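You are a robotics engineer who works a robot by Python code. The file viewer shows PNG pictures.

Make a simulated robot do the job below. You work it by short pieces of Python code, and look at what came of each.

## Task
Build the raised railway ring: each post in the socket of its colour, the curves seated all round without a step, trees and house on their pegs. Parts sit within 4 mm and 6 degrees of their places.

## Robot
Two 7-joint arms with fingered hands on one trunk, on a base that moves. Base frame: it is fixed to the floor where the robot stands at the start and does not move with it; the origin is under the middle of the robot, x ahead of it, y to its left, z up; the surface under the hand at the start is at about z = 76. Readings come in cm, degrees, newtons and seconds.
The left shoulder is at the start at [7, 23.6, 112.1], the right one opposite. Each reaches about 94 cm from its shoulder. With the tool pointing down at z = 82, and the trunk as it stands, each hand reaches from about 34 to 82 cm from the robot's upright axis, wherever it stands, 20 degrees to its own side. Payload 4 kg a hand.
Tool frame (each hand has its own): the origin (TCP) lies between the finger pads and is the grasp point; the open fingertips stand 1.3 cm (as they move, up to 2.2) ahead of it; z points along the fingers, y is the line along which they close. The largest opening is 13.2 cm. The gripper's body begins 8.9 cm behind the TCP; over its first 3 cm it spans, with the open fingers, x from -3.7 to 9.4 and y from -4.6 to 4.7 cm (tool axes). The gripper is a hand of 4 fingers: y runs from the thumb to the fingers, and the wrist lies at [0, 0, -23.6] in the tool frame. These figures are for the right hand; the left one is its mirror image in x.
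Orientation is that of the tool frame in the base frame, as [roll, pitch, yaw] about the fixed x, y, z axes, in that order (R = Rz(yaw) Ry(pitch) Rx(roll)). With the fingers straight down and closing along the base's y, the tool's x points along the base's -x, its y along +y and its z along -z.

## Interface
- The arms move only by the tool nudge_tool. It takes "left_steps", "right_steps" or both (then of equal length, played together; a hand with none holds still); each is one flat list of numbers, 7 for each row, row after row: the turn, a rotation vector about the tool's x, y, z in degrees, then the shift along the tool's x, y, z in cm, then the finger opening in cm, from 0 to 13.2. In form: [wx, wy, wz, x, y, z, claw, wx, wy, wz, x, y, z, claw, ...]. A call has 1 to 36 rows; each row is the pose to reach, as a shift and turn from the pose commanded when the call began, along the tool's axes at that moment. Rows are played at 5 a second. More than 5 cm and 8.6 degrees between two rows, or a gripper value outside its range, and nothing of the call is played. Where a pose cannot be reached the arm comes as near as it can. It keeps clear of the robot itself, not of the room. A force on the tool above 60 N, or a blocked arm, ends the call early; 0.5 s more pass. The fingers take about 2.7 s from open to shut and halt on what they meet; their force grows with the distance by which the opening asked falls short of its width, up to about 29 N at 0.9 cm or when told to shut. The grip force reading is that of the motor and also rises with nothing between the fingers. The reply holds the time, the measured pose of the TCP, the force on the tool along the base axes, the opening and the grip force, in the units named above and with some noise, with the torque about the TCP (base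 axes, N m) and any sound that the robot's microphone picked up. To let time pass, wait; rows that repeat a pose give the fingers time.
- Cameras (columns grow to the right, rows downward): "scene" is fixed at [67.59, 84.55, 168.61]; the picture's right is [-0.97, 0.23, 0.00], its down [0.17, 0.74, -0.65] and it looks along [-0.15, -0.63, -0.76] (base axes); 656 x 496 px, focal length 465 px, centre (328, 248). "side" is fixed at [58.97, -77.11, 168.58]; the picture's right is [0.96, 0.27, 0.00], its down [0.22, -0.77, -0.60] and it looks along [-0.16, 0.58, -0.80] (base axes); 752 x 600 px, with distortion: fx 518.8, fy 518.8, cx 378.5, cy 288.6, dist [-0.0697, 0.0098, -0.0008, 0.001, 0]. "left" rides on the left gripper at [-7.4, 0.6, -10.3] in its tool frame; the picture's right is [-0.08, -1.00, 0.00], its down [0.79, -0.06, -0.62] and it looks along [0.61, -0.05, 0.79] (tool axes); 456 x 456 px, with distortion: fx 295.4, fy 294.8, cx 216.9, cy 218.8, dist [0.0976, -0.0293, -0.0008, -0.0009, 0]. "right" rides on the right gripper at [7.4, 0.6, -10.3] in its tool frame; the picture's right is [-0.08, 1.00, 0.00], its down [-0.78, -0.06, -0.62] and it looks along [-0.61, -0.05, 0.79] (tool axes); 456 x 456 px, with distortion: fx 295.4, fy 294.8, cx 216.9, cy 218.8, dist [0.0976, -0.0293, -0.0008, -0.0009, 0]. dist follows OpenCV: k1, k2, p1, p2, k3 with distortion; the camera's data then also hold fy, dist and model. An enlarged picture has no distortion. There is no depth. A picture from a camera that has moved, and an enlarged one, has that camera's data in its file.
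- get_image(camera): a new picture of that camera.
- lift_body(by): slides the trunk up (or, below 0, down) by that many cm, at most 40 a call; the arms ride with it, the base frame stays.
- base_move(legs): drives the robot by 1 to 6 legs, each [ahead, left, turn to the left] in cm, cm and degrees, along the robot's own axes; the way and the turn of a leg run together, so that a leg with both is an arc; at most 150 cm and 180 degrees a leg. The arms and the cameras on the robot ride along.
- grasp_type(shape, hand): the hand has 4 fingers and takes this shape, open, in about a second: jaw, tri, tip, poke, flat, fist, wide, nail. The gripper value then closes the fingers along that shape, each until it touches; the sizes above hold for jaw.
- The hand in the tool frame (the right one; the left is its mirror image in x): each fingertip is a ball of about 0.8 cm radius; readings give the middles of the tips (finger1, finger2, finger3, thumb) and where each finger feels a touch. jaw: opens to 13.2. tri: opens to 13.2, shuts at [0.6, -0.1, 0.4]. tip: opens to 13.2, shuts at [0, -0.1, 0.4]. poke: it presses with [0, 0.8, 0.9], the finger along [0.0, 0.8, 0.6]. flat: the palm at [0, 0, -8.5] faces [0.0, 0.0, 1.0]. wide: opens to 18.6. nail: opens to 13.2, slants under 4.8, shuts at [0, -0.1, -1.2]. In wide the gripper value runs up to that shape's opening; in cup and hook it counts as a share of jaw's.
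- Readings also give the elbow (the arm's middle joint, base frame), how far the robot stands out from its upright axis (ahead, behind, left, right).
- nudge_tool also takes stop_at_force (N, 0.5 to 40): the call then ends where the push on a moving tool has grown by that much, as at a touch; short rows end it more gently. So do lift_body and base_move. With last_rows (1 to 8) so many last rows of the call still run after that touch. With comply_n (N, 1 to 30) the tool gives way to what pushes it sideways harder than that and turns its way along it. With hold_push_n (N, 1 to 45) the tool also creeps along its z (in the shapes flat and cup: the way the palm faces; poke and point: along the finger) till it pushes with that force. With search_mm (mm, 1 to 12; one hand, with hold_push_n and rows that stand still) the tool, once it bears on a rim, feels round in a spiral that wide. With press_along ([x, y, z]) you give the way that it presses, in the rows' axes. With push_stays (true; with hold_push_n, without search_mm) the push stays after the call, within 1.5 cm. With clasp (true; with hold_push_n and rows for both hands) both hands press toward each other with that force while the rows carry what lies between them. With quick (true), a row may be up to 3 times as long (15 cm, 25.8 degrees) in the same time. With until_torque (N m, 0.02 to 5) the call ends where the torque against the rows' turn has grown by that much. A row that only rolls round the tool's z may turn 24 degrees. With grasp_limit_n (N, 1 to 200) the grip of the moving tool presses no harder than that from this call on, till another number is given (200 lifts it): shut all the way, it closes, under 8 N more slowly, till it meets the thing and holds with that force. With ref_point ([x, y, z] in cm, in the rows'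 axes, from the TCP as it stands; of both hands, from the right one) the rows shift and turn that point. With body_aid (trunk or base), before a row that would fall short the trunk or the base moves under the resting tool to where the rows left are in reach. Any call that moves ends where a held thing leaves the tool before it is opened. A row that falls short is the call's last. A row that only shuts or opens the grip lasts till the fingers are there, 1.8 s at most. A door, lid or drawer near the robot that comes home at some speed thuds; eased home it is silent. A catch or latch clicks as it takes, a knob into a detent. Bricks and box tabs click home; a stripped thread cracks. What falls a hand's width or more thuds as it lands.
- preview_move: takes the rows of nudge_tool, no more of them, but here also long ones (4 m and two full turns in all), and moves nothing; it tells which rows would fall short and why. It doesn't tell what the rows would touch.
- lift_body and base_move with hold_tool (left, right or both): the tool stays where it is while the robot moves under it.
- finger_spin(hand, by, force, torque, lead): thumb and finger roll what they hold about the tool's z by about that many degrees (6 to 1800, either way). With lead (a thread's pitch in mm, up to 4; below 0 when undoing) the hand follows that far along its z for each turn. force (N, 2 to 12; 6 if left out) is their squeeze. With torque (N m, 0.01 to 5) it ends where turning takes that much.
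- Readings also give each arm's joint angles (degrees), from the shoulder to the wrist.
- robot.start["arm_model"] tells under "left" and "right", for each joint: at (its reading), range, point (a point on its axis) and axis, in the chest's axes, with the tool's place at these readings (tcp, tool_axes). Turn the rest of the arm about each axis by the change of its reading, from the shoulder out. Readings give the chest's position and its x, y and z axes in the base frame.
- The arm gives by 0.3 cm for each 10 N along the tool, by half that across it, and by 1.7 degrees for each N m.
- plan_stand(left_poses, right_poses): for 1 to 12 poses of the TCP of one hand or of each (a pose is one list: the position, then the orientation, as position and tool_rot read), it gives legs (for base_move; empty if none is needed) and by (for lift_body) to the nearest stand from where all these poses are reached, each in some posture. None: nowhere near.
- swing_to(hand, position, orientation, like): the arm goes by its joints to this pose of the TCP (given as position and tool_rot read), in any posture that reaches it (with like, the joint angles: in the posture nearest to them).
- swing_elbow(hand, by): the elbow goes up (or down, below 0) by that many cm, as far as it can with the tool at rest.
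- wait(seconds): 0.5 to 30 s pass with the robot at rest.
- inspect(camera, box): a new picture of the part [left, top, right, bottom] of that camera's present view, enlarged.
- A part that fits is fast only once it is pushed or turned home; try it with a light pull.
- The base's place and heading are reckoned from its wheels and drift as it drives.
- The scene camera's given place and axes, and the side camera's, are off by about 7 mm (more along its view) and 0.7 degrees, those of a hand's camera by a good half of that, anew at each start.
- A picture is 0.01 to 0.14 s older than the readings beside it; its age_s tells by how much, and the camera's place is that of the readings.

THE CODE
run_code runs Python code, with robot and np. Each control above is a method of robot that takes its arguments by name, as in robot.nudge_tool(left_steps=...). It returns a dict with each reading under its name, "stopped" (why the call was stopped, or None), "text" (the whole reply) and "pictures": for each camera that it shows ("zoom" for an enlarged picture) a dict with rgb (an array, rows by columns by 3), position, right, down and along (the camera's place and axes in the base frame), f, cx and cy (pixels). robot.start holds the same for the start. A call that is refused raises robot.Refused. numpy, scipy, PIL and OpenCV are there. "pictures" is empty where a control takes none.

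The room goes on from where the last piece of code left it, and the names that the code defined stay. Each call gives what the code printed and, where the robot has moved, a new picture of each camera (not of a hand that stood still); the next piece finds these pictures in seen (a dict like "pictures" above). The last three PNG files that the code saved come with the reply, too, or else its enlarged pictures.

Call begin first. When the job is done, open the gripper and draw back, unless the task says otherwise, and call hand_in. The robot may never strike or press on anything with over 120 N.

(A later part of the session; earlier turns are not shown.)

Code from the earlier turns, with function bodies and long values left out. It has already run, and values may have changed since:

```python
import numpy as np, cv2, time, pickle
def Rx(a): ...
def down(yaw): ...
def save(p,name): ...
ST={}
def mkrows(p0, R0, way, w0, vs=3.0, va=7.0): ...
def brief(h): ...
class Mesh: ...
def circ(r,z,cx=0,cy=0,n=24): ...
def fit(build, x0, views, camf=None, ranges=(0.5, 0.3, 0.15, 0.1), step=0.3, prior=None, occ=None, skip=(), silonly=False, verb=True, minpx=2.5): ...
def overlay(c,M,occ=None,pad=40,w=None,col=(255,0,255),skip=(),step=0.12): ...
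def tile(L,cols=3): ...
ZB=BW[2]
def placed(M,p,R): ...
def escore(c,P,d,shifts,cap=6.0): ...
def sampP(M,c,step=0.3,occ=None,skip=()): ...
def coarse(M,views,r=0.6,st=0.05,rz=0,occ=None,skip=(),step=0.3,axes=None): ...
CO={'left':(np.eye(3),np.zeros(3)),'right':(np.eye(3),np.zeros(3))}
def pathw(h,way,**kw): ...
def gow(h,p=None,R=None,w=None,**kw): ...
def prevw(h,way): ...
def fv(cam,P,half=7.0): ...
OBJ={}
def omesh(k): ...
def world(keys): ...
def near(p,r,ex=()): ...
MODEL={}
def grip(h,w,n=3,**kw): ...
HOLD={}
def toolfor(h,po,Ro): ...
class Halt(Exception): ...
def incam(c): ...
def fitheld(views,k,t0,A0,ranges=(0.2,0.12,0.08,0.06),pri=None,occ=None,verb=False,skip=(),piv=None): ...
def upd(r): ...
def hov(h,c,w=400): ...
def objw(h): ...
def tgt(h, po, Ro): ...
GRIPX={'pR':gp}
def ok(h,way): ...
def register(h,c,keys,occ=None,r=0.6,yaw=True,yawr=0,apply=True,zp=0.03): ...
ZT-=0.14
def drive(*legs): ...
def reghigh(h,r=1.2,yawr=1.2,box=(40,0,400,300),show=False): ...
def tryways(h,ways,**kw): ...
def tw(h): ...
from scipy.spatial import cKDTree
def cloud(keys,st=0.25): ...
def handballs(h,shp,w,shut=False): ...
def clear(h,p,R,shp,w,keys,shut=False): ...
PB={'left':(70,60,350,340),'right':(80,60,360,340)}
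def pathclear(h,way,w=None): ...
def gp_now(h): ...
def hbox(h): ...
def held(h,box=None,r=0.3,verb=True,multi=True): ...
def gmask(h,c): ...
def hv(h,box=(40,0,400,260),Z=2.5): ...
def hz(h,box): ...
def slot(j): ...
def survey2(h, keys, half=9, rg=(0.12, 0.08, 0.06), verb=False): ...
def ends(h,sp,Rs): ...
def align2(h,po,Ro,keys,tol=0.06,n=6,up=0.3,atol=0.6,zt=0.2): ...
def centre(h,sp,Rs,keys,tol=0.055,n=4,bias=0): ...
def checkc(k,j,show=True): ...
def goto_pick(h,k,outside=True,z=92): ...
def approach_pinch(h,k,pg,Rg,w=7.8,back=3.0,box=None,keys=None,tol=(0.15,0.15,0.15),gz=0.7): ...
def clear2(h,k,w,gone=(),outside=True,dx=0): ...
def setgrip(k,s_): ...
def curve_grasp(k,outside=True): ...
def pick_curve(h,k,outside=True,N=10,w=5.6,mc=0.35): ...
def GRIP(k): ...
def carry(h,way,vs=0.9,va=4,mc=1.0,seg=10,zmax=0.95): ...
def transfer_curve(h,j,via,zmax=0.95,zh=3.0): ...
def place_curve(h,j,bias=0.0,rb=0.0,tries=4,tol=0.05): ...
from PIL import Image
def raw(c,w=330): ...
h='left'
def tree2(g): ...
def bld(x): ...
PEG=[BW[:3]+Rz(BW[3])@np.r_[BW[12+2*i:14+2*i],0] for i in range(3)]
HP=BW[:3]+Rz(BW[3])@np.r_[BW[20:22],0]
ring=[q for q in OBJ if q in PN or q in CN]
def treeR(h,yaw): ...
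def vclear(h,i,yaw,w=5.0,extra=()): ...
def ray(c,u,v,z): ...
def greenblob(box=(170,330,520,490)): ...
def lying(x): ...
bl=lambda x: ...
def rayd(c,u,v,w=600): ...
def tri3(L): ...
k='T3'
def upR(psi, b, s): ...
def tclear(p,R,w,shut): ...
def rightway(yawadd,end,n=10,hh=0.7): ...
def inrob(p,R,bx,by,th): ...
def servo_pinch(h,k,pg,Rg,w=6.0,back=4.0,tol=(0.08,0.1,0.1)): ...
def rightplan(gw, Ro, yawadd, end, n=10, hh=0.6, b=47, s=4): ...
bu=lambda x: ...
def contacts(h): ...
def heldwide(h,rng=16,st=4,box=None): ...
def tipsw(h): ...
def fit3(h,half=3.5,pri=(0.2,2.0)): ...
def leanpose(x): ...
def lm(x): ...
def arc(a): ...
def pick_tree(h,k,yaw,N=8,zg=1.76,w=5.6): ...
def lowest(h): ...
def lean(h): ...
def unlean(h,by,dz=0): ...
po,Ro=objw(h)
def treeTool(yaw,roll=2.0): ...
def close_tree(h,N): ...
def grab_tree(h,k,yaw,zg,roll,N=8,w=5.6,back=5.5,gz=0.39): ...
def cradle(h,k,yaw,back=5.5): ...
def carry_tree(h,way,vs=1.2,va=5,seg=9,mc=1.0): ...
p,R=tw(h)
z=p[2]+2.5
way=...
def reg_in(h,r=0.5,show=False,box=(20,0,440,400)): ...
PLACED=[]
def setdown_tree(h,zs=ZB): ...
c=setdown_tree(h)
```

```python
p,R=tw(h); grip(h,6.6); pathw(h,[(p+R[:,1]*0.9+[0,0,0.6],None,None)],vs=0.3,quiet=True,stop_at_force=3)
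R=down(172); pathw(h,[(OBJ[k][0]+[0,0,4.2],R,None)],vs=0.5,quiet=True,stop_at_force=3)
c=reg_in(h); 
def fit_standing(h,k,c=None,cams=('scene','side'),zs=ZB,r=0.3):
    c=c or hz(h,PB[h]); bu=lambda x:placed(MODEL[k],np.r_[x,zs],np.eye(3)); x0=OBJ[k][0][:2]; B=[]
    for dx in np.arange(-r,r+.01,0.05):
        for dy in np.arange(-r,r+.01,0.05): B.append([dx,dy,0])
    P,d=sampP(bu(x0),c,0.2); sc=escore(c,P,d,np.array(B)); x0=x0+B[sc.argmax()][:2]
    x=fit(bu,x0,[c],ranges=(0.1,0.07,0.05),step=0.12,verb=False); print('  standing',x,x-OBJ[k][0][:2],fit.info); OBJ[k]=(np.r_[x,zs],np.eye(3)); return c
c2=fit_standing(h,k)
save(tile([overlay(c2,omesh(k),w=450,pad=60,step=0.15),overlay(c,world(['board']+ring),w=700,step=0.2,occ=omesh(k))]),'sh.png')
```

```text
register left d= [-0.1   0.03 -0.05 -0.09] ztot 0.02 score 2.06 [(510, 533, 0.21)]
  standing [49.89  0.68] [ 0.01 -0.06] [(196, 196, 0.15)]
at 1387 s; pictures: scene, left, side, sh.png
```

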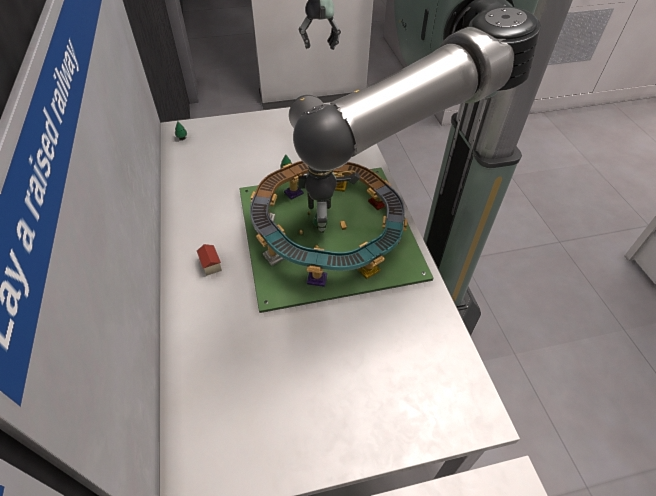

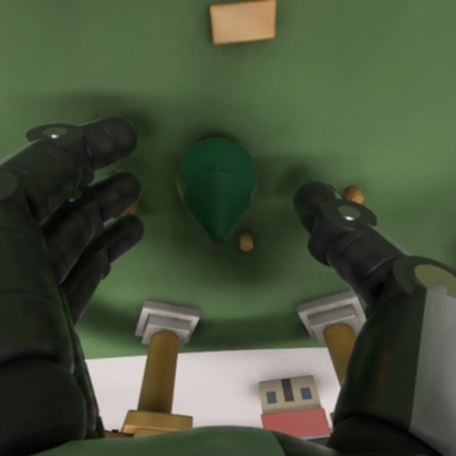

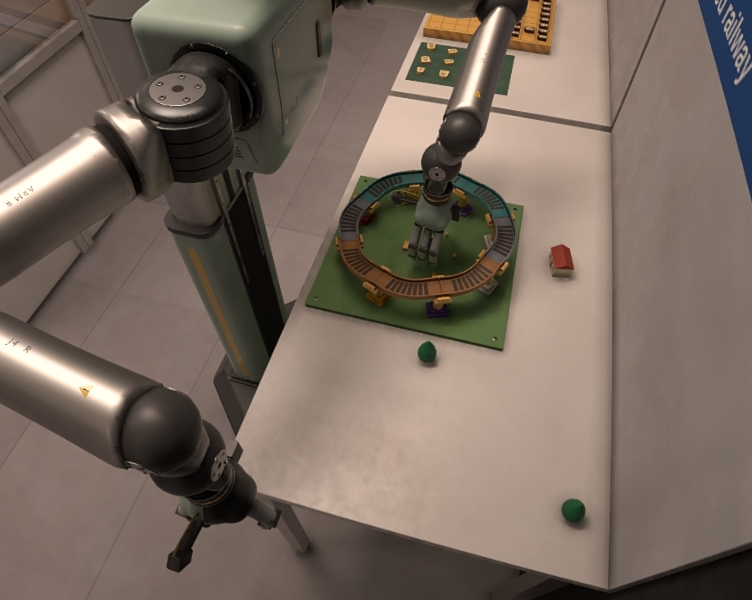

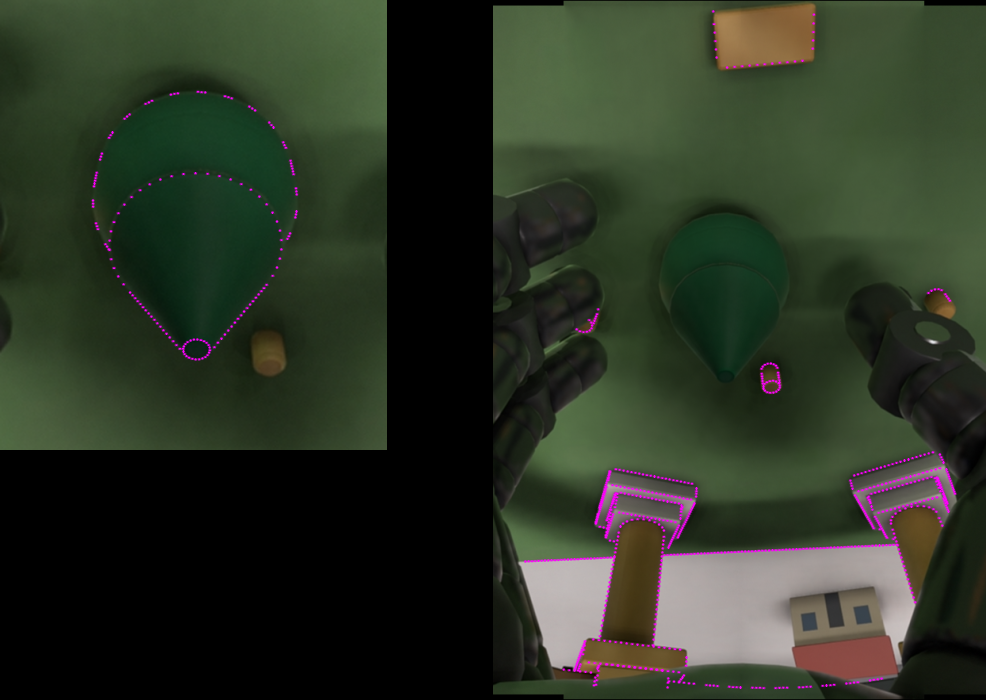

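```python
def pegm(x): 
    M=Mesh(); M.loft([circ(x[2],0),circ(x[2],x[3]),circ(x[4],x[5])],tag='peg'); return placed(M,np.r_[x[:2],ZB],np.eye(3))
cz=hz(h,(208,205,284,281)); F=[fv(n,PEG[1]+[0,0,0.5],1.5) for n in('scene','side')]
x0=np.r_[PEG[1][:2],0.33,0.85,0.22,1.05]
x=fit(pegm,x0,[cz]+F,ranges=(0.1,0.07,0.05),step=0.05,verb=False,prior=lambda x:(x-x0)/0.2,occ=[omesh(k),None,None]); print(x,x[:2]-PEG[1][:2],fit.info)
save(tile([overlay(v,pegm(x),w=400,pad=40,step=0.08) for v in [cz]+F]),'sh.png'); raw(cz,600).save('a.png')
```

```text
[55.44  2.17  0.39  0.94  0.28  1.08] [0.04 0.  ] [(128, 128, 0.07), (126, 128, 0.19), (127, 130, 0.21)]
at 1387 s; pictures: scene, side, sh.png, a.png
```

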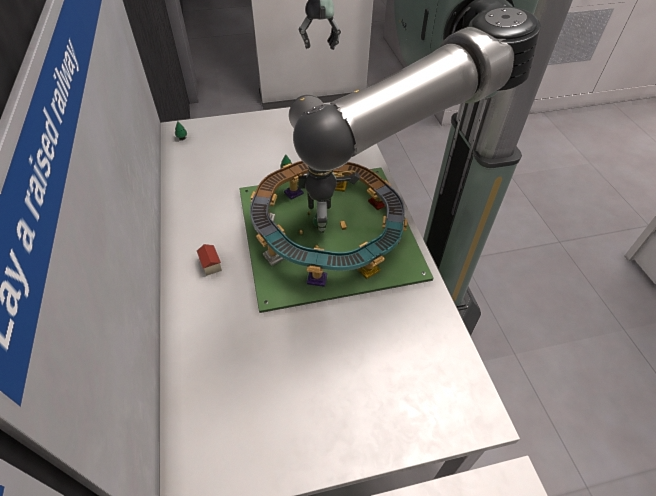

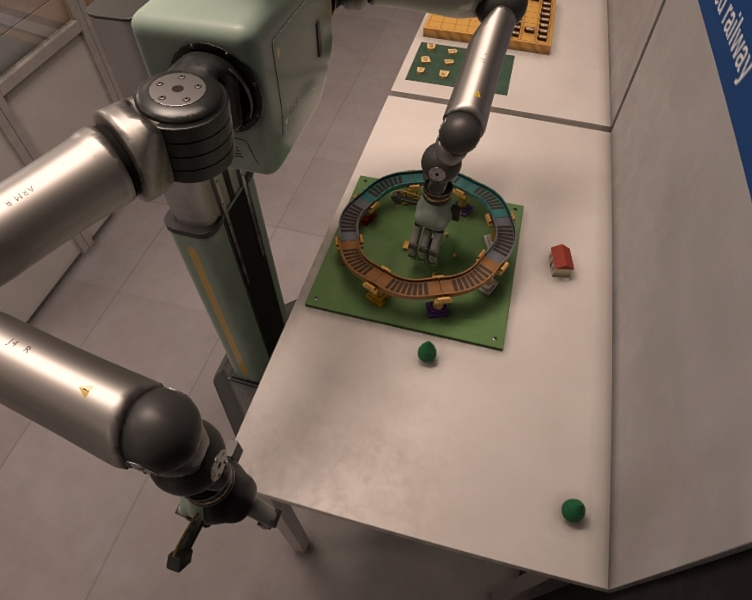

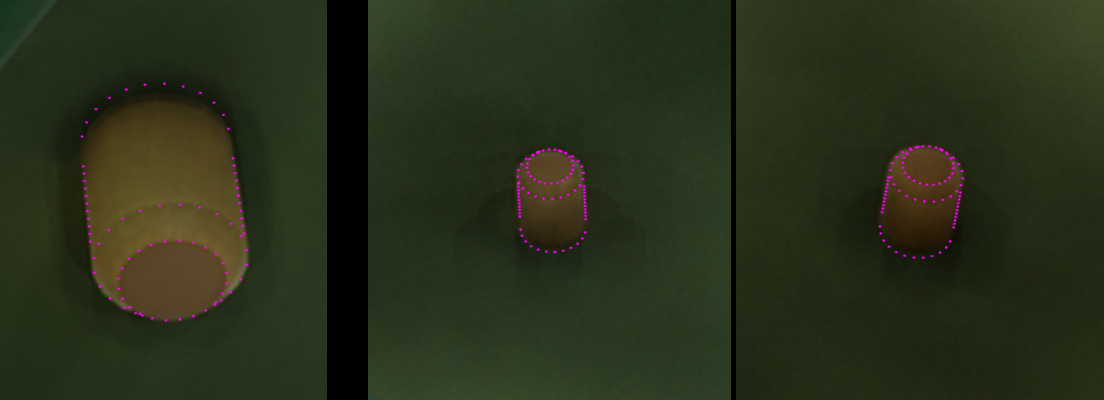

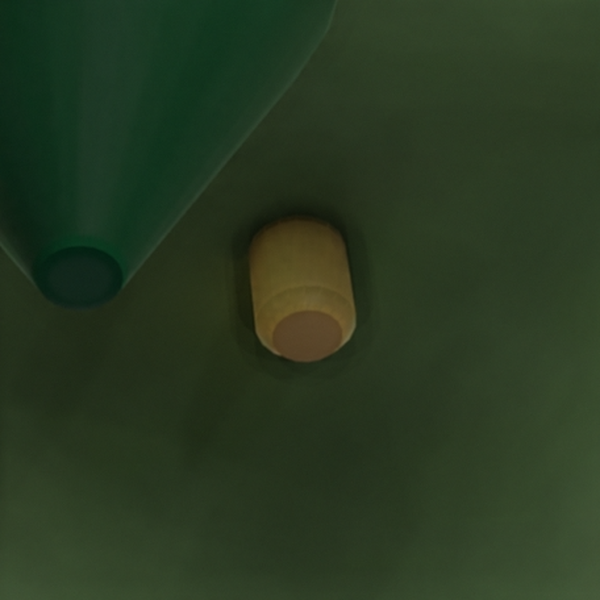

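```python
PEG[1]=np.r_[x[:2],ZB]
def regrip(h,k,yaw,zg=2.2,N=8,w=5.4):
    GRIPX[k]=np.array([0,0,zg]); R=treeTool(yaw,1.0); Gt=np.array([0,-0.12,0.42])
    for i in range(4):
        pg=OBJ[k][0]+GRIP(k)-R@Gt
        if i==0:
            cl=clear(h,pg,R,'jaw',w,ring+PLACED); print('  clearance',cl)
            if cl[0]<0.6: raise Halt('tight')
        gow(h,pg+[0,0,0.35],R,w,vs=0.5,quiet=True,stop_at_force=3); gow(h,pg,R,vs=0.2,quiet=True,stop_at_force=3)
        reg_in(h,r=0.25); c=fit_standing(h,k,r=0.2); p,Rn=tw(h); HOLD[h]=(k,Rn.T@(OBJ[k][0]-p),Rn.T); e=gp_now(h)-Gt; print('   off',e)
        if (np.abs(e)<[0.08,0.1,0.09]).all(): break
        HOLD.pop(h)
    else: raise Halt('not centred')
    close_tree(h,N); c=held(h,r=0.15,multi=False); print('  ',contacts(h),lean(h),ST[h+'_width'],ST[h+'_grip_force'],ST[h+'_fingertips'],ST[h+'_force']); return c
c=regrip(h,k,172); save(hov(h,c,400),'sh.png')
```

```text
clearance (4.54, 2.4, 33.6)
  register left d= [-0.01 -0.03  0.03  0.1 ] ztot 0.05 score 2.16 [(358, 366, 0.18)]
  standing [49.87  0.7 ] [-0.02  0.01] [(195, 196, 0.15)]
   off [-0.02 -0.04  0.03]
  held T3 grip [ 0.02 -0.11  0.43] tilt [0.66 0.59] turn -7.70 sc 1.82 [(77, 77, 0.1)]
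   [[1.78, 2.09], [1.8, 2.19], [1.93, 2.15], [2.02, 2.23]] (0.7, 18) 2.34 7.8 [[-2.38, 0.87, 0.46], [0.01, 2.4, 0.53], [2.32, 0.98, 0.59], [0.0, -2.78, 0.36]] [-0.1, 0.2, -0.1]
at 1395 s; pictures: scene, left, side, sh.png
```

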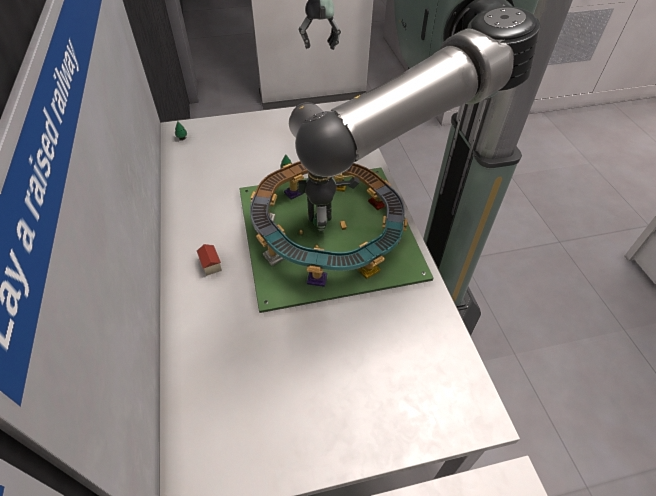

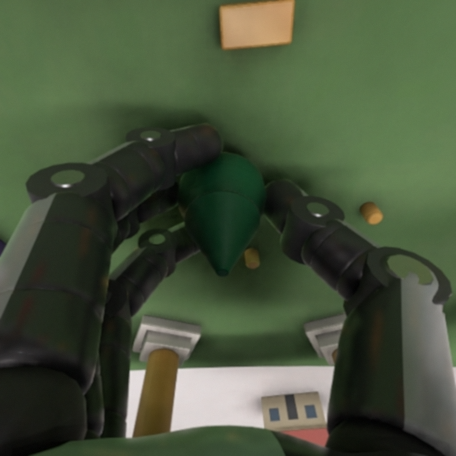

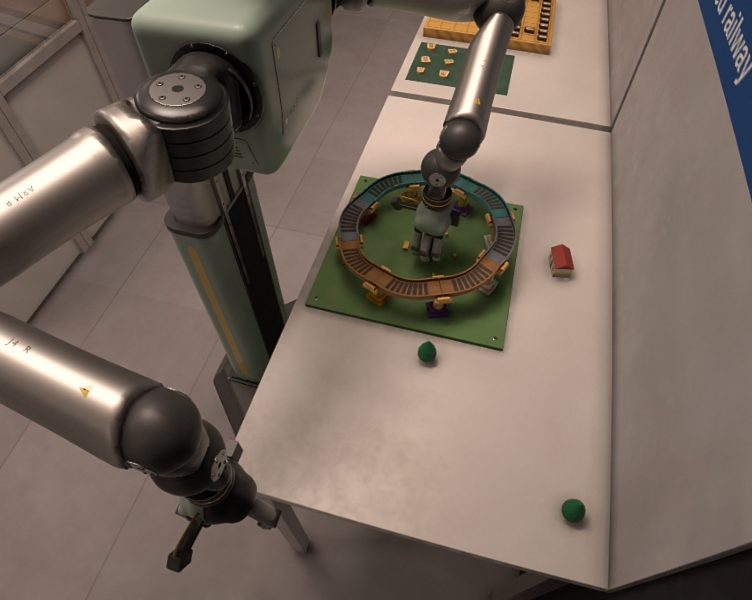

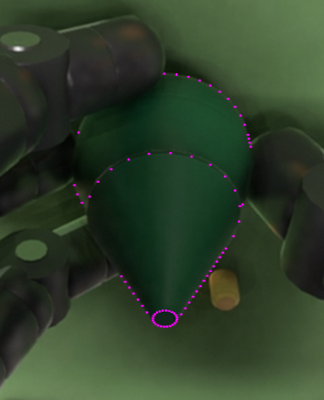

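```python
def heldtree(h,verb=True):
    k,t,A=HOLD[h]; ct=incam(hz(h,PB[h])); g=gp_now(h)
    t1,A1,x=fitheld([ct],k,t,A,ranges=(0.12,0.08,0.06),pri=lambda x:np.r_[x[:3]/0.05,x[3:]/0.7],piv=g); HOLD[h]=(k,t1,A1)
    sc=coarse(placed(MODEL[k],t1,A1),[ct],r=0)[1]
    if verb: print('  held',gp_now(h),np.degrees(np.arcsin(A1[:2,2])),'sc %.2f'%sc,fit.info)
    if sc<1.4: held(h,r=0.6)
def align_tree(h,P,yaw,dz=1.4,tol=0.05,n=5):
    for i in range(n):
        Ro=treeR(h,yaw); p,R=tgt(h,P+[0,0,dz],Ro)
        if i: p0=tw(h)[0]; p=np.r_[p0[:2]+0.8*(p-p0)[:2],p[2]]; gow(h,p+[0,0,0.25],R,quiet=True,stop_at_force=3)
        gow(h,p,R,vs=0.5,quiet=True,stop_at_force=3); heldtree(h,False); reg_in(h,r=0.25)
        e=objw(h)[0]-P-[0,0,dz]; print('   align',e,lean(h),gp_now(h))
        if np.abs(e[:2]).max()<tol: break
p,R=tw(h); gow(h,p+[0,0,1.45],None,vs=0.3,quiet=True); heldtree(h)
Ro=treeR(h,171); way=[toolfor(h,PEG[1]+[0,0,1.45],Ro)]; print(pathclear(h,way)); ok(h,way)
align_tree(h,PEG[1],171); c=reg_in(h,r=0.2,show=True)
```

```text
held [ 0.02 -0.11  0.45] [0.86 0.74] sc 1.69 [(76, 77, 0.07)]
(np.float64(2.7), np.float64(6.2), np.float64(28.4))
  register left d= [-0.01 -0.01  0.01 -0.  ] ztot 0.06 score 1.65 [(253, 332, 0.23)]
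   align [ 0.02 -0.03  0.  ] (0.5, 163) [ 0.04 -0.11  0.47]
  register left d= [ 0.01 -0.   -0.01  0.03] ztot 0.05 score 1.66 [(256, 330, 0.24)]
at 1402 s; pictures: scene, left, side, sh.png
```

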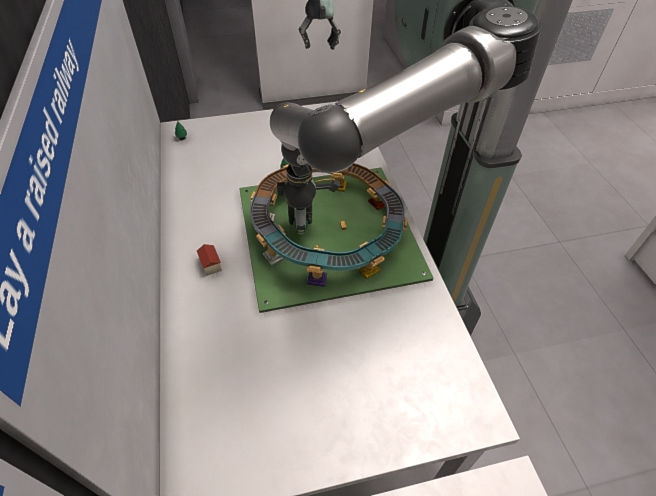

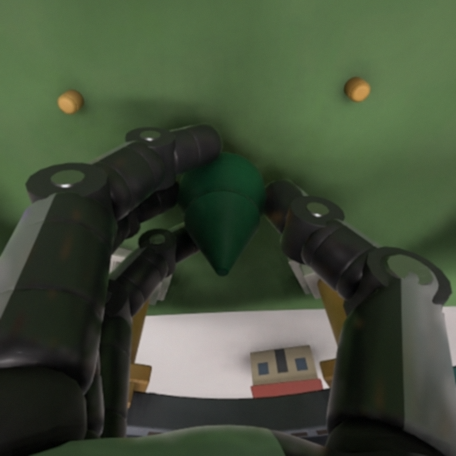

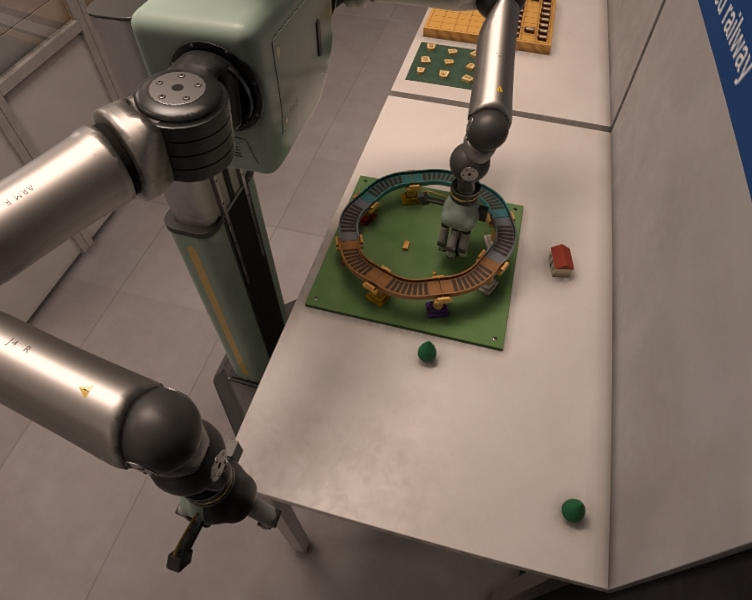

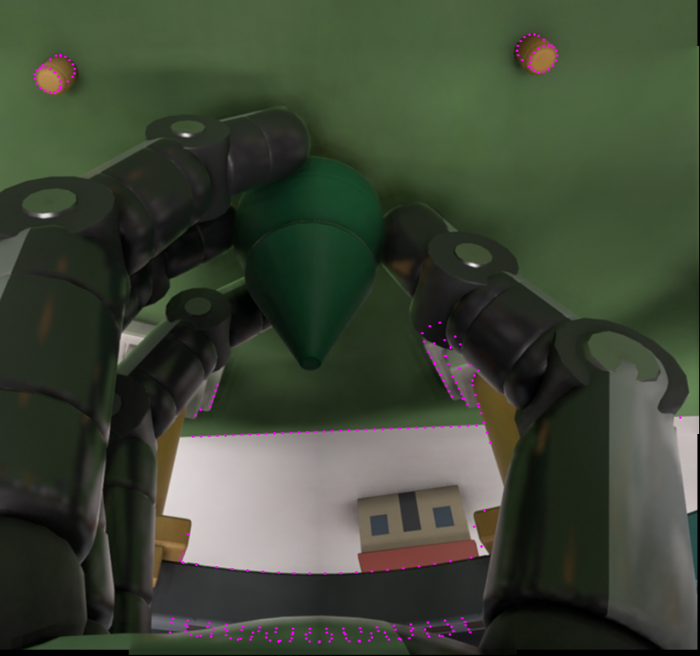

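```python
PX=x[2:].copy()
def fitpeg(i,views,occ=None):
    x=fit(lambda x:pegm(np.r_[x,PX]),PEG[i][:2],views,ranges=(0.15,0.1,0.06),step=0.05,verb=False,occ=occ); return x-PEG[i][:2],fit.info
for i,box in((2,(32,64,108,140)),(0,(320,52,396,128))):
    cz=hz(h,box); print(i,'hand',fitpeg(i,[cz]))
p,R=tw(h); gow(h,p-[0,0,1.4+0.3],None,vs=0.12,stop_at_force=2.0,soft=True,quiet=True); heldtree(h); upd(robot.wait(seconds=0.5))
print(objw(h)[0]-PEG[1],lean(h),ST['left_mean force'],contacts(h)); Image.new('RGB',(8,8)).save('z.png')
```

```text
2 hand (array([0.05, 0.04]), [(128, 132, 0.06)])
0 hand (array([ 0.03, -0.03]), [(130, 130, 0.08)])
  ! ['stopped in row 8 (left hand): touch']
  held [ 0.03 -0.11  0.51] [0.39 0.8 ] sc 1.70 [(75, 75, 0.08)]
[ 0.02 -0.04  0.67] (0.6, 162) [0.2, 1.76, 0.36] [[1.8, 2.09], [1.78, 2.32], [1.83, 2.24], [1.96, 2.31]]
at 1406 s; pictures: scene, left, side, z.png
```

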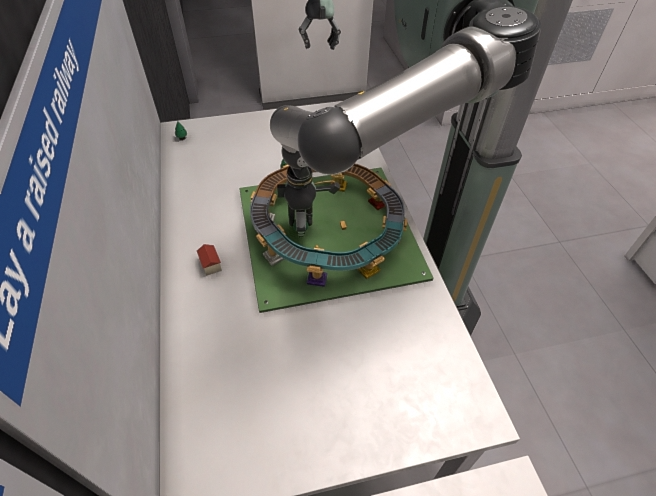

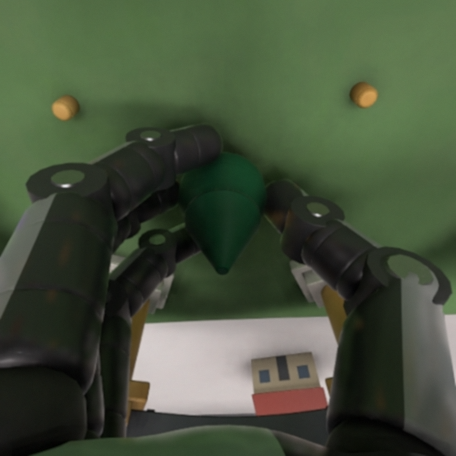

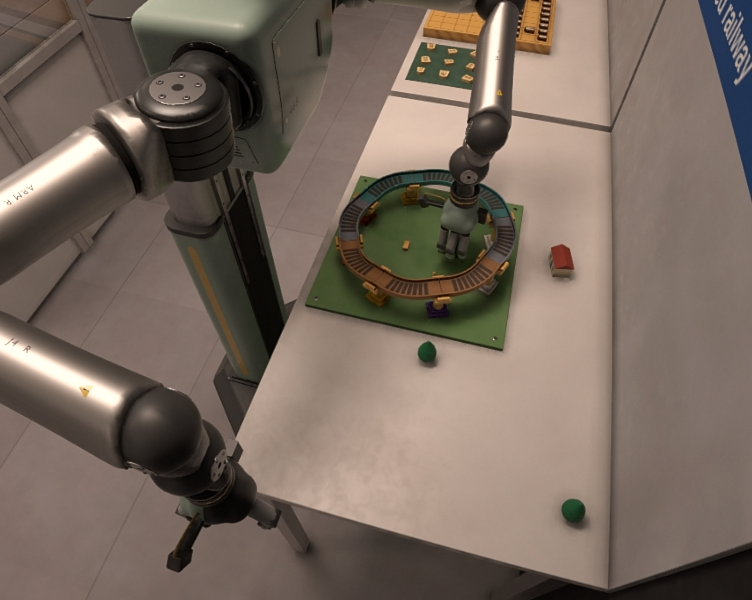

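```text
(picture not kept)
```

```python
def sink(h,P,n=5,F=2.5,fit_=None):
    for i in range(n):
        upd(robot.wait(seconds=0.5)); f=np.array(ST[h+'_mean force']); z=objw(h)[0][2]-P[2]; print('   z %.2f'%z,'F',f)
        if z<0.15: return True
        d=np.clip(f[:2]*0.04,-0.08,0.08)*(np.abs(f[:2])>0.7); p,R=tw(h)
        gow(h,p+np.r_[d,-(z+0.25)*0.2],None,vs=0.1,quiet=True,soft=True,stop_at_force=F)
        p,R=tw(h); z=objw(h)[0][2]-P[2]; gow(h,p-[0,0,z+0.25],None,vs=0.1,stop_at_force=F,soft=True,quiet=True); (fit_ or heldtree)(h)
    return False
print(sink(h,PEG[1],n=3),objw(h)[0]-PEG[1],lean(h),contacts(h)); Image.new('RGB',(8,8)).save('z.png')
```

```text
z 0.67 F [ 0.12  1.54 -0.51]
  held [ 0.05 -0.1   0.5 ] [ 1.09 -0.07] sc 1.75 [(77, 77, 0.1)]
   z -0.24 F [-0.06 -0.6   1.35]
True [-0.   -0.01 -0.24] (1.0, 70) [[1.85, 2.17], [1.83, 2.25], [1.85, 2.24], [1.99, 2.25]]
at 1410 s; pictures: scene, left, side, z.png
```

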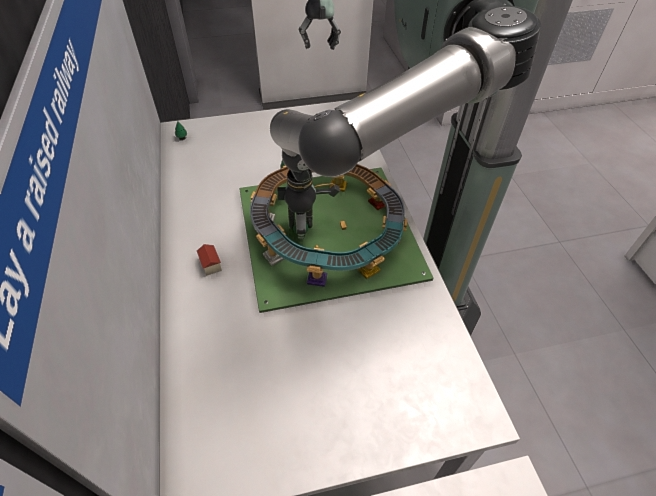

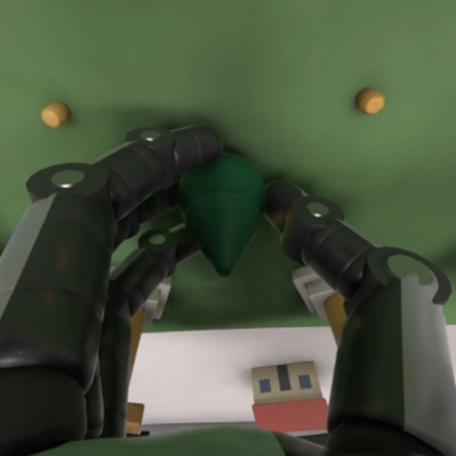

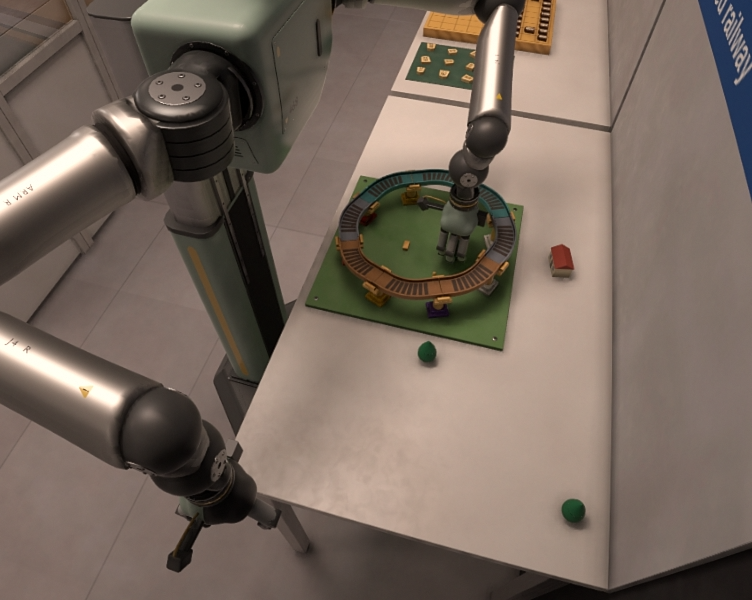

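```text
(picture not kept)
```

```python
def finish_tree(h,i,w=5.0,top=93):
    k=HOLD[h][0]; z0=tw(h)[0][2]; gow(h,tw(h)[0]-[0,0,0.3],None,vs=0.1,stop_at_force=2.5,soft=True,quiet=True); upd(robot.wait(seconds=0.5)); print('   press',round(tw(h)[0][2]-z0,2),ST[h+'_mean force'],contacts(h))
    grip(h,4.2,n=4); grip(h,w,n=3); HOLD.pop(h); OBJ[k]=(PEG[i].copy(),np.eye(3)); PLACED.append(k)
    p,R=tw(h); way=[(np.r_[p[:2],top],R)]; print('   way out',pathclear(h,way,w))
    pathw(h,[(p+[0,0,2],None,None)],vs=0.6,quiet=True,stop_at_force=5); pathw(h,[(np.r_[p[:2],top],None,None)],vs=1.5,quiet=True)
def check_tree(k,i):
    F=[fv(n,PEG[i]+[0,0,3],3.5) for n in('scene','side')]; oc=world([q for q in ring+PLACED if q!=k])
    p1,R1,x=fitheld(F,k,PEG[i],np.eye(3),ranges=(0.2,0.12,0.08,0.06),pri=lambda x:np.r_[x[:3]/1.0,x[3:]/5],occ=[oc,oc],piv=PEG[i])
    print('  tree',k,'off',p1-PEG[i],'lean %.1f'%np.degrees(np.arccos(R1[2,2])),fit.info); return [overlay(v,placed(MODEL[k],p1,R1),occ=oc,w=330,pad=50,step=0.2) for v in F]
finish_tree(h,1)
way=[((50,38,97),down(130))]; ok(h,way); pathw(h,[(a,b_,6.2) for a,b_ in way],quiet=True)
save(tile(check_tree('T3',1)),'sh.png')
```

```text
! ['stopped in row 3 (left hand): touch']
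   press 0.0 [-0.48, 0.25, 0.63] [[1.84, 2.18], [1.86, 2.29], [1.93, 2.21], [1.98, 2.32]]
   way out (np.float64(0.8), 99, np.float64(28.4))
Traceback (most recent call last):
  File "code153", line 12, in <module>
    way=[((50,38,97),down(130))]; ok(h,way); pathw(h,[(a,b_,6.2) for a,b_ in way],quiet=True)
                                  ~~^^^^^^^
  File "code47", line 8, in ok
    if 'every row' not in t: raise Halt(t)
                             ^^^^^^^^^^^^^
Halt: left hand would fall short: row 3 (row 3: joint 3, 5 at its end (1 is at the shoulder); short by 1.5 cm and 2.0 degrees; another posture of the arm reaches the last pose; with body_aid the robot looks for a place from which the rows are in reach)
at 1418 s; pictures: scene, left, side
```

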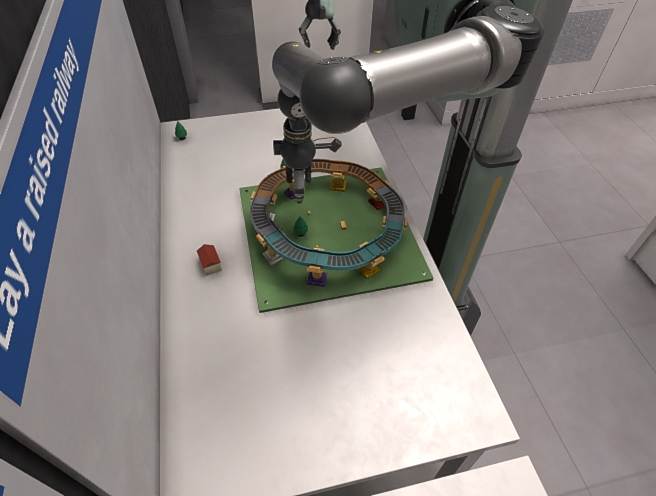

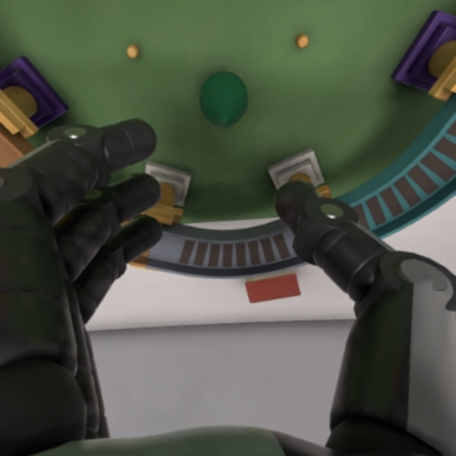

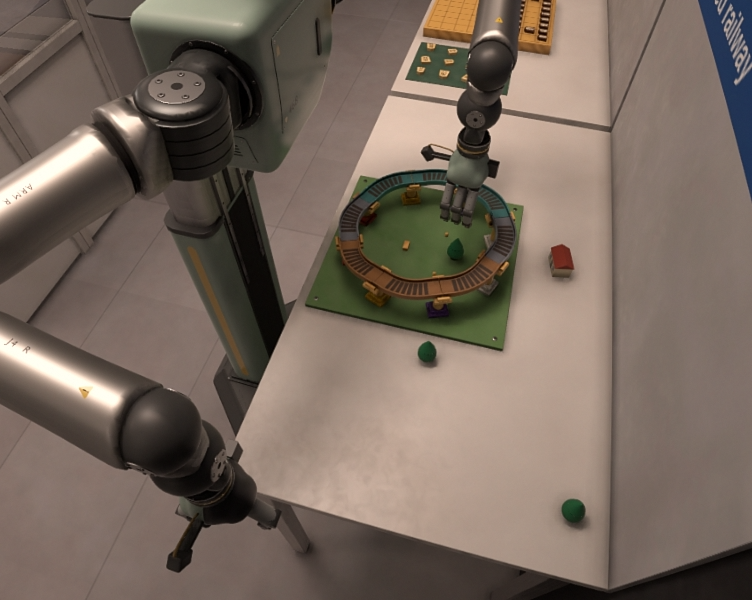

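```python
tryways(h,[[((55,20,93),down(160)),((55,40,93),down(120))],[((58,20,91),down(170)),((58,40,91),down(120))]],quiet=True)
save(tile(check_tree('T3',1)),'sh.png')
for i,d in((2,[0.05,0.04]),(0,[0.03,-0.03])):
    F=[fv(n,PEG[i]+[0,0,0.5],1.5) for n in('scene','side')]; print(i,fitpeg(i,F,occ=[world(ring)]*2),d)
def obst(placed_,pegs):
    sv=dict(OBJ); P=[cloud(ring,0.35)]
    for i in placed_: OBJ['T1']=(PEG[i],np.eye(3)); P.append(cloud(['T1'],0.3))
    OBJ.update(sv)
    for i in pegs: P.append(np.array([PEG[i]+[0.4*np.cos(a),0.4*np.sin(a),z] for a in np.arange(0,6.3,0.8) for z in(0.3,0.7,1.05)]))
    P.append(np.array([HP+[a,b,z] for a in(-0.58,0,0.58) for b in np.linspace(-1.17,1.17,6) for z in(0.3,0.7,1.05)]))
    return cKDTree(np.concatenate(P))
def vc(T,h,P,yaw,w,z0=2.5,offs=(0,)):
    S=handballs(h,'jaw',w); R=down(yaw); C=S[:,:3]@R.T
    return round(float(min((T.query(C+P+R[:,1]*o+[0,0,z])[0]-S[:,3]).min() for z in np.arange(z0,14,1.0) for o in offs)),2)
for i,pl,pg_,ys in((0,[1],[0,2],range(55,95,5)),(2,[1,0],[2],range(90,135,5))):
    T=obst(pl,pg_); print('peg',i,[(y,vc(T,'right',PEG[i],y,4.8)) for y in ys]); B=[]
    for x_ in np.arange(43,51,1.0):
        for y_ in np.arange(-7,11,1.0):
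            P=np.array([x_,y_,ZB])
            if np.linalg.norm(P-PEG[i])>9 or T.query(P+[0,0,0.7])[0]<2.8: continue
            for yaw in range(40,150,15): B.append((vc(T,'right',P,yaw,6.4,1.8,(-1,0.3)),x_,y_,yaw))
    B.sort(reverse=True); print([tuple(map(float,b)) for b in B[:8]])
```

```text
tree T3 off [-0.    0.03 -0.03] lean 0.1 [(121, 121, 0.11), (122, 122, 0.11)]
2 (array([ 0.03, -0.03]), [(128, 128, 0.24), (122, 122, 0.17)]) [0.05, 0.04]
0 (array([0.02, 0.01]), [(101, 103, 0.22), (130, 130, 0.2)]) [0.03, -0.03]
peg 0 [(55, 0.57), (60, 0.92), (65, 1.28), (70, 1.67), (75, 1.46), (80, 1.15), (85, 0.89), (90, 0.67)]
[(1.67, 47.0, 5.0, 40.0), (1.44, 47.0, 10.0, 100.0), (1.42, 46.0, 6.0, 40.0), (1.4, 45.0, 7.0, 70.0), (1.4, 45.0, 6.0, 55.0), (1.34, 46.0, 10.0, 100.0), (1.29, 45.0, 9.0, 115.0), (1.27, 48.0, 10.0, 100.0)]
peg 2 [(90, 0.92), (95, 1.09), (100, 1.33), (105, 1.62), (110, 1.96), (115, 1.74), (120, 1.37), (125, 0.98), (130, 0.59)]
[(1.58, 47.0, -2.0, 145.0), (1.49, 45.0, -3.0, 100.0), (1.34, 46.0, -5.0, 70.0), (1.29, 46.0, -2.0, 145.0), (1.26, 45.0, -2.0, 100.0), (1.24, 45.0, -2.0, 115.0), (1.24, 45.0, -3.0, 115.0), (1.15, 46.0, -2.0, 130.0)]
at 1422 s; pictures: scene, left, side, sh.png
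```

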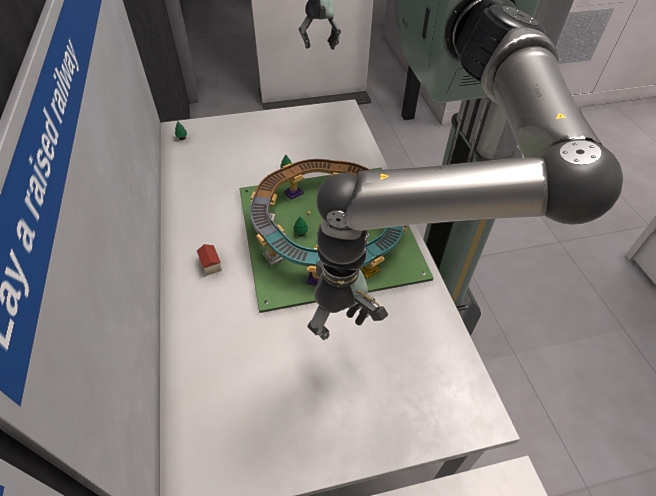

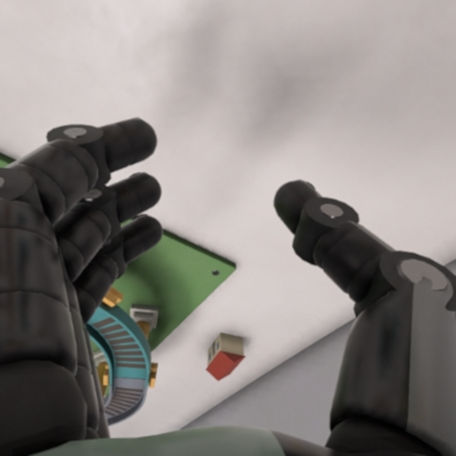

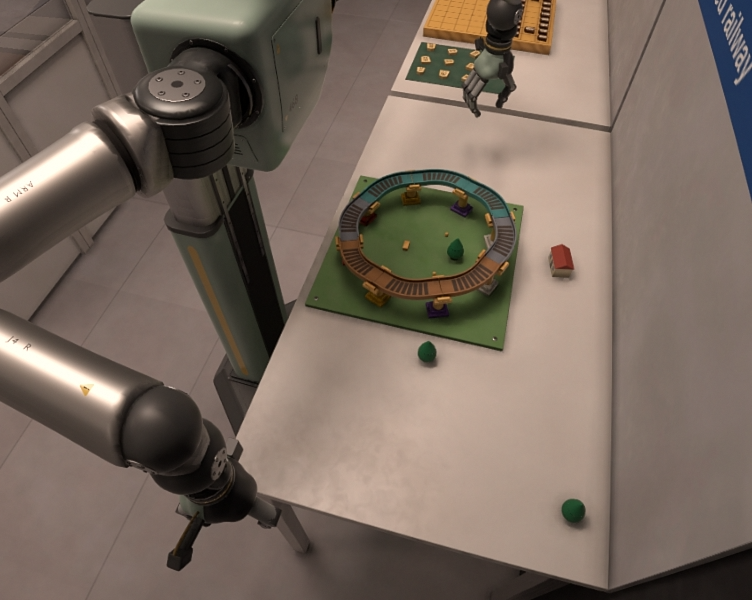

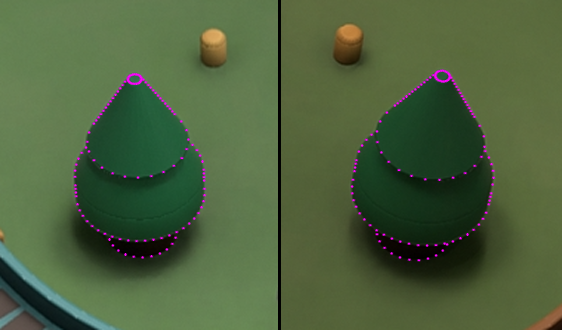

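```python
PEG[2]=PEG[2]+[0.04,0,0]; PEG[0]=PEG[0]+[0.025,-0.01,0]
way=[((48,42,93),down(100))]; ok('left',way); pathw('left',[(a,b_,6.2) for a,b_ in way],quiet=True)
drive([0,13,0]); print(ST['chest position']); reghigh('left'); CO['right']=CO['left']
h='right'; k='T2'; print(brief(h))
way=[((50,-35,92),down(90))]; ok(h,way); pathw(h,[(a,b_,6.2) for a,b_ in way],quiet=True); reghigh(h,show=True)
S0=np.array([45.2,6.8,ZB])
full=[(OBJ[k][0]+[0,0,10],down(90)),(OBJ[k][0]+[0,0,2],down(90)),(OBJ[k][0]+[-2,-2,13.5],down(80)),(S0+[0,0,12.2],down(68)),(S0+[0,0,1.5],down(68)),(PEG[0]+[0,0,4],down(70)),(PEG[0]+[0,0,2],down(70)),(PEG[0]+[0,0,15],down(70))]
print(prevw(h,full))
```

```text
base [14.1, 4.54, -0.1] []
[14.42, 5.1, 130.59]
  register left d= [-0.37 -0.21 -0.03  0.76] ztot 0.02 score 2.15 [(284, 313, 0.72)]
right p=[ 35.8  -52.87  94.34] rot=[180.   -0.2 -90.1] F=[ 0.1 -0.2 -0.2] M=[ 0.   -0.01  0.02] w=6.19 g=0.0 q=[ 83 117 -96 119 -78  -3 -89]
  register right d= [-0.8   0.29 -0.08 -0.78] ztot -0.06 score 1.95 [(1115, 1132, 0.33)]
every row is in reach
at 1428 s; pictures: scene, right, left, side, sh.png
```

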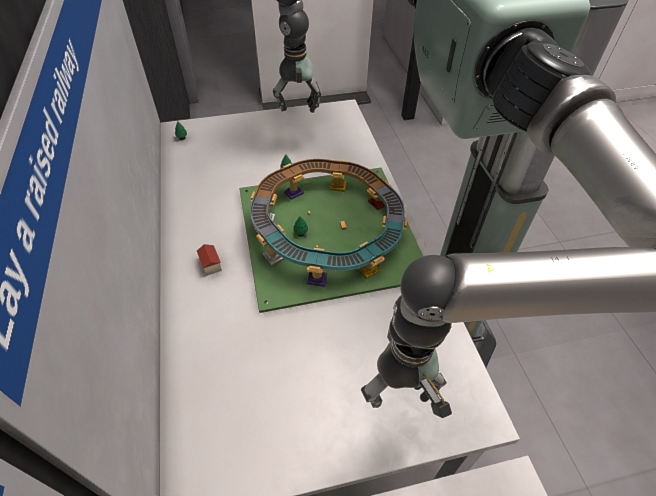

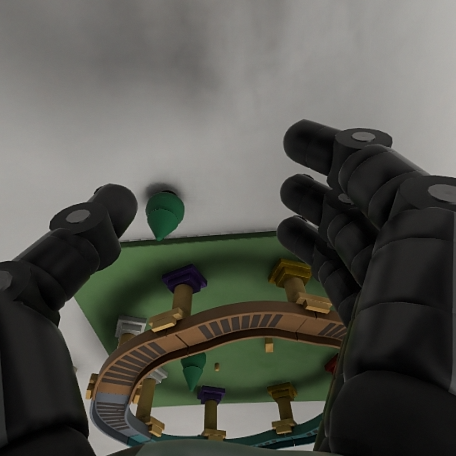

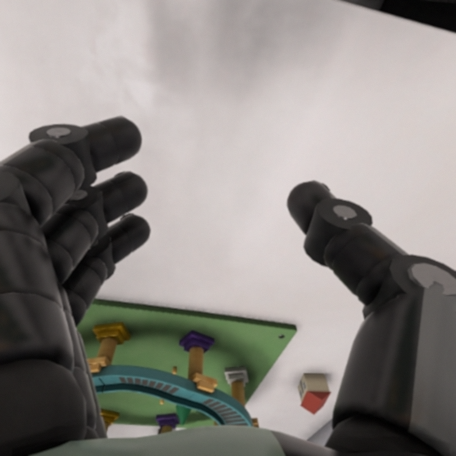

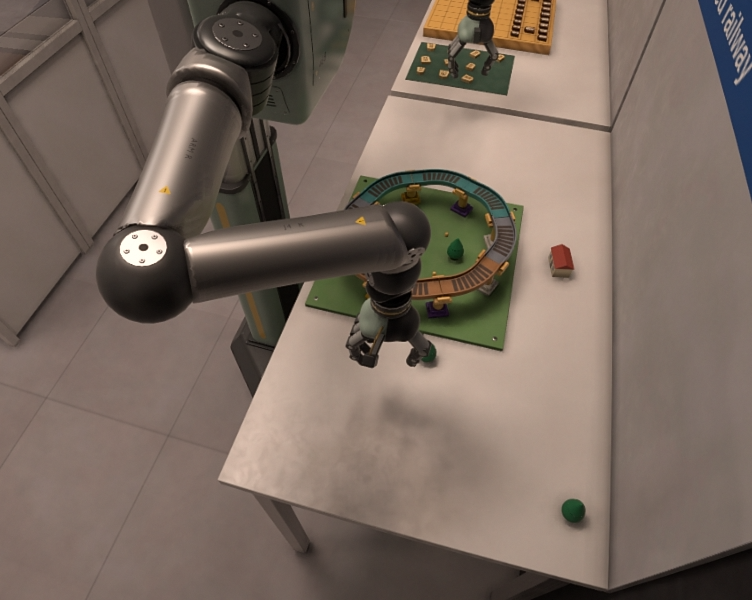

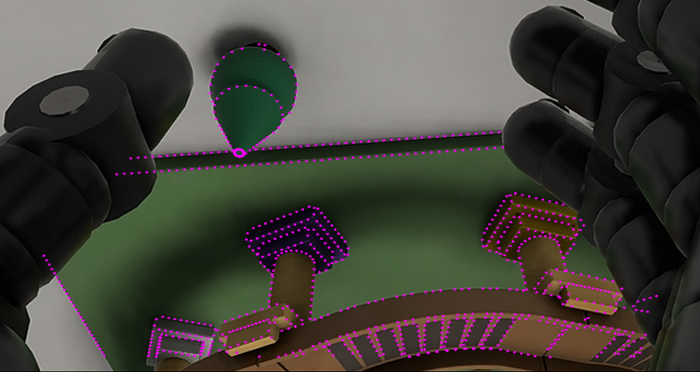

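```python
fit_standing(h,k,c=hz(h,(120,165,210,255)),zs=ZT)
way=[(OBJ[k][0]+[0,0,13],down(90))]; print(pathclear(h,way,5.6)); pathw(h,[(a,b_,5.6) for a,b_ in way],quiet=True); reghigh(h,r=0.4,yawr=0.4)
print(ST[h+'_shape'])
c=cradle(h,k,90); save(hov(h,c,400),'sh.png')
```

```text
standing [ 54.91 -24.76] [ 0.   -0.04] [(218, 218, 0.08)]
(np.float64(5.2), 99, np.float64(29.6))
  register right d= [0.01 0.12 0.08 0.03] ztot 0.02 score 2.08 [(1092, 1095, 0.26)]
jaw
  clearance (3.9, 0.68, 29.6)
  held T2 grip [-0.25 -0.12  5.87] tilt [0.59 1.13] turn 0.25 sc 2.01 [(112, 112, 0.05)]
  held T2 grip [ 0.1  -0.08  1.29] tilt [0.28 1.09] turn 0.22 sc 2.21 [(106, 106, 0.08)]
  held T2 grip [-0.06 -0.11  0.37] tilt [-0.06  1.14] turn -0.11 sc 2.18 [(107, 107, 0.05)]
  held T2 grip [ 0.06 -0.08  0.25] tilt [-0.36  0.67] turn -2.02 sc 2.14 [(74, 74, 0.06)]
   [[1.77, 1.6], [1.96, 1.61], [1.95, 1.5], [1.92, 1.52]] (0.4, 38) rim 0.12 tips [1.65 1.74 1.74 1.6 ] 2.42 6.3
at 1442 s; pictures: scene, right, side, sh.png
```

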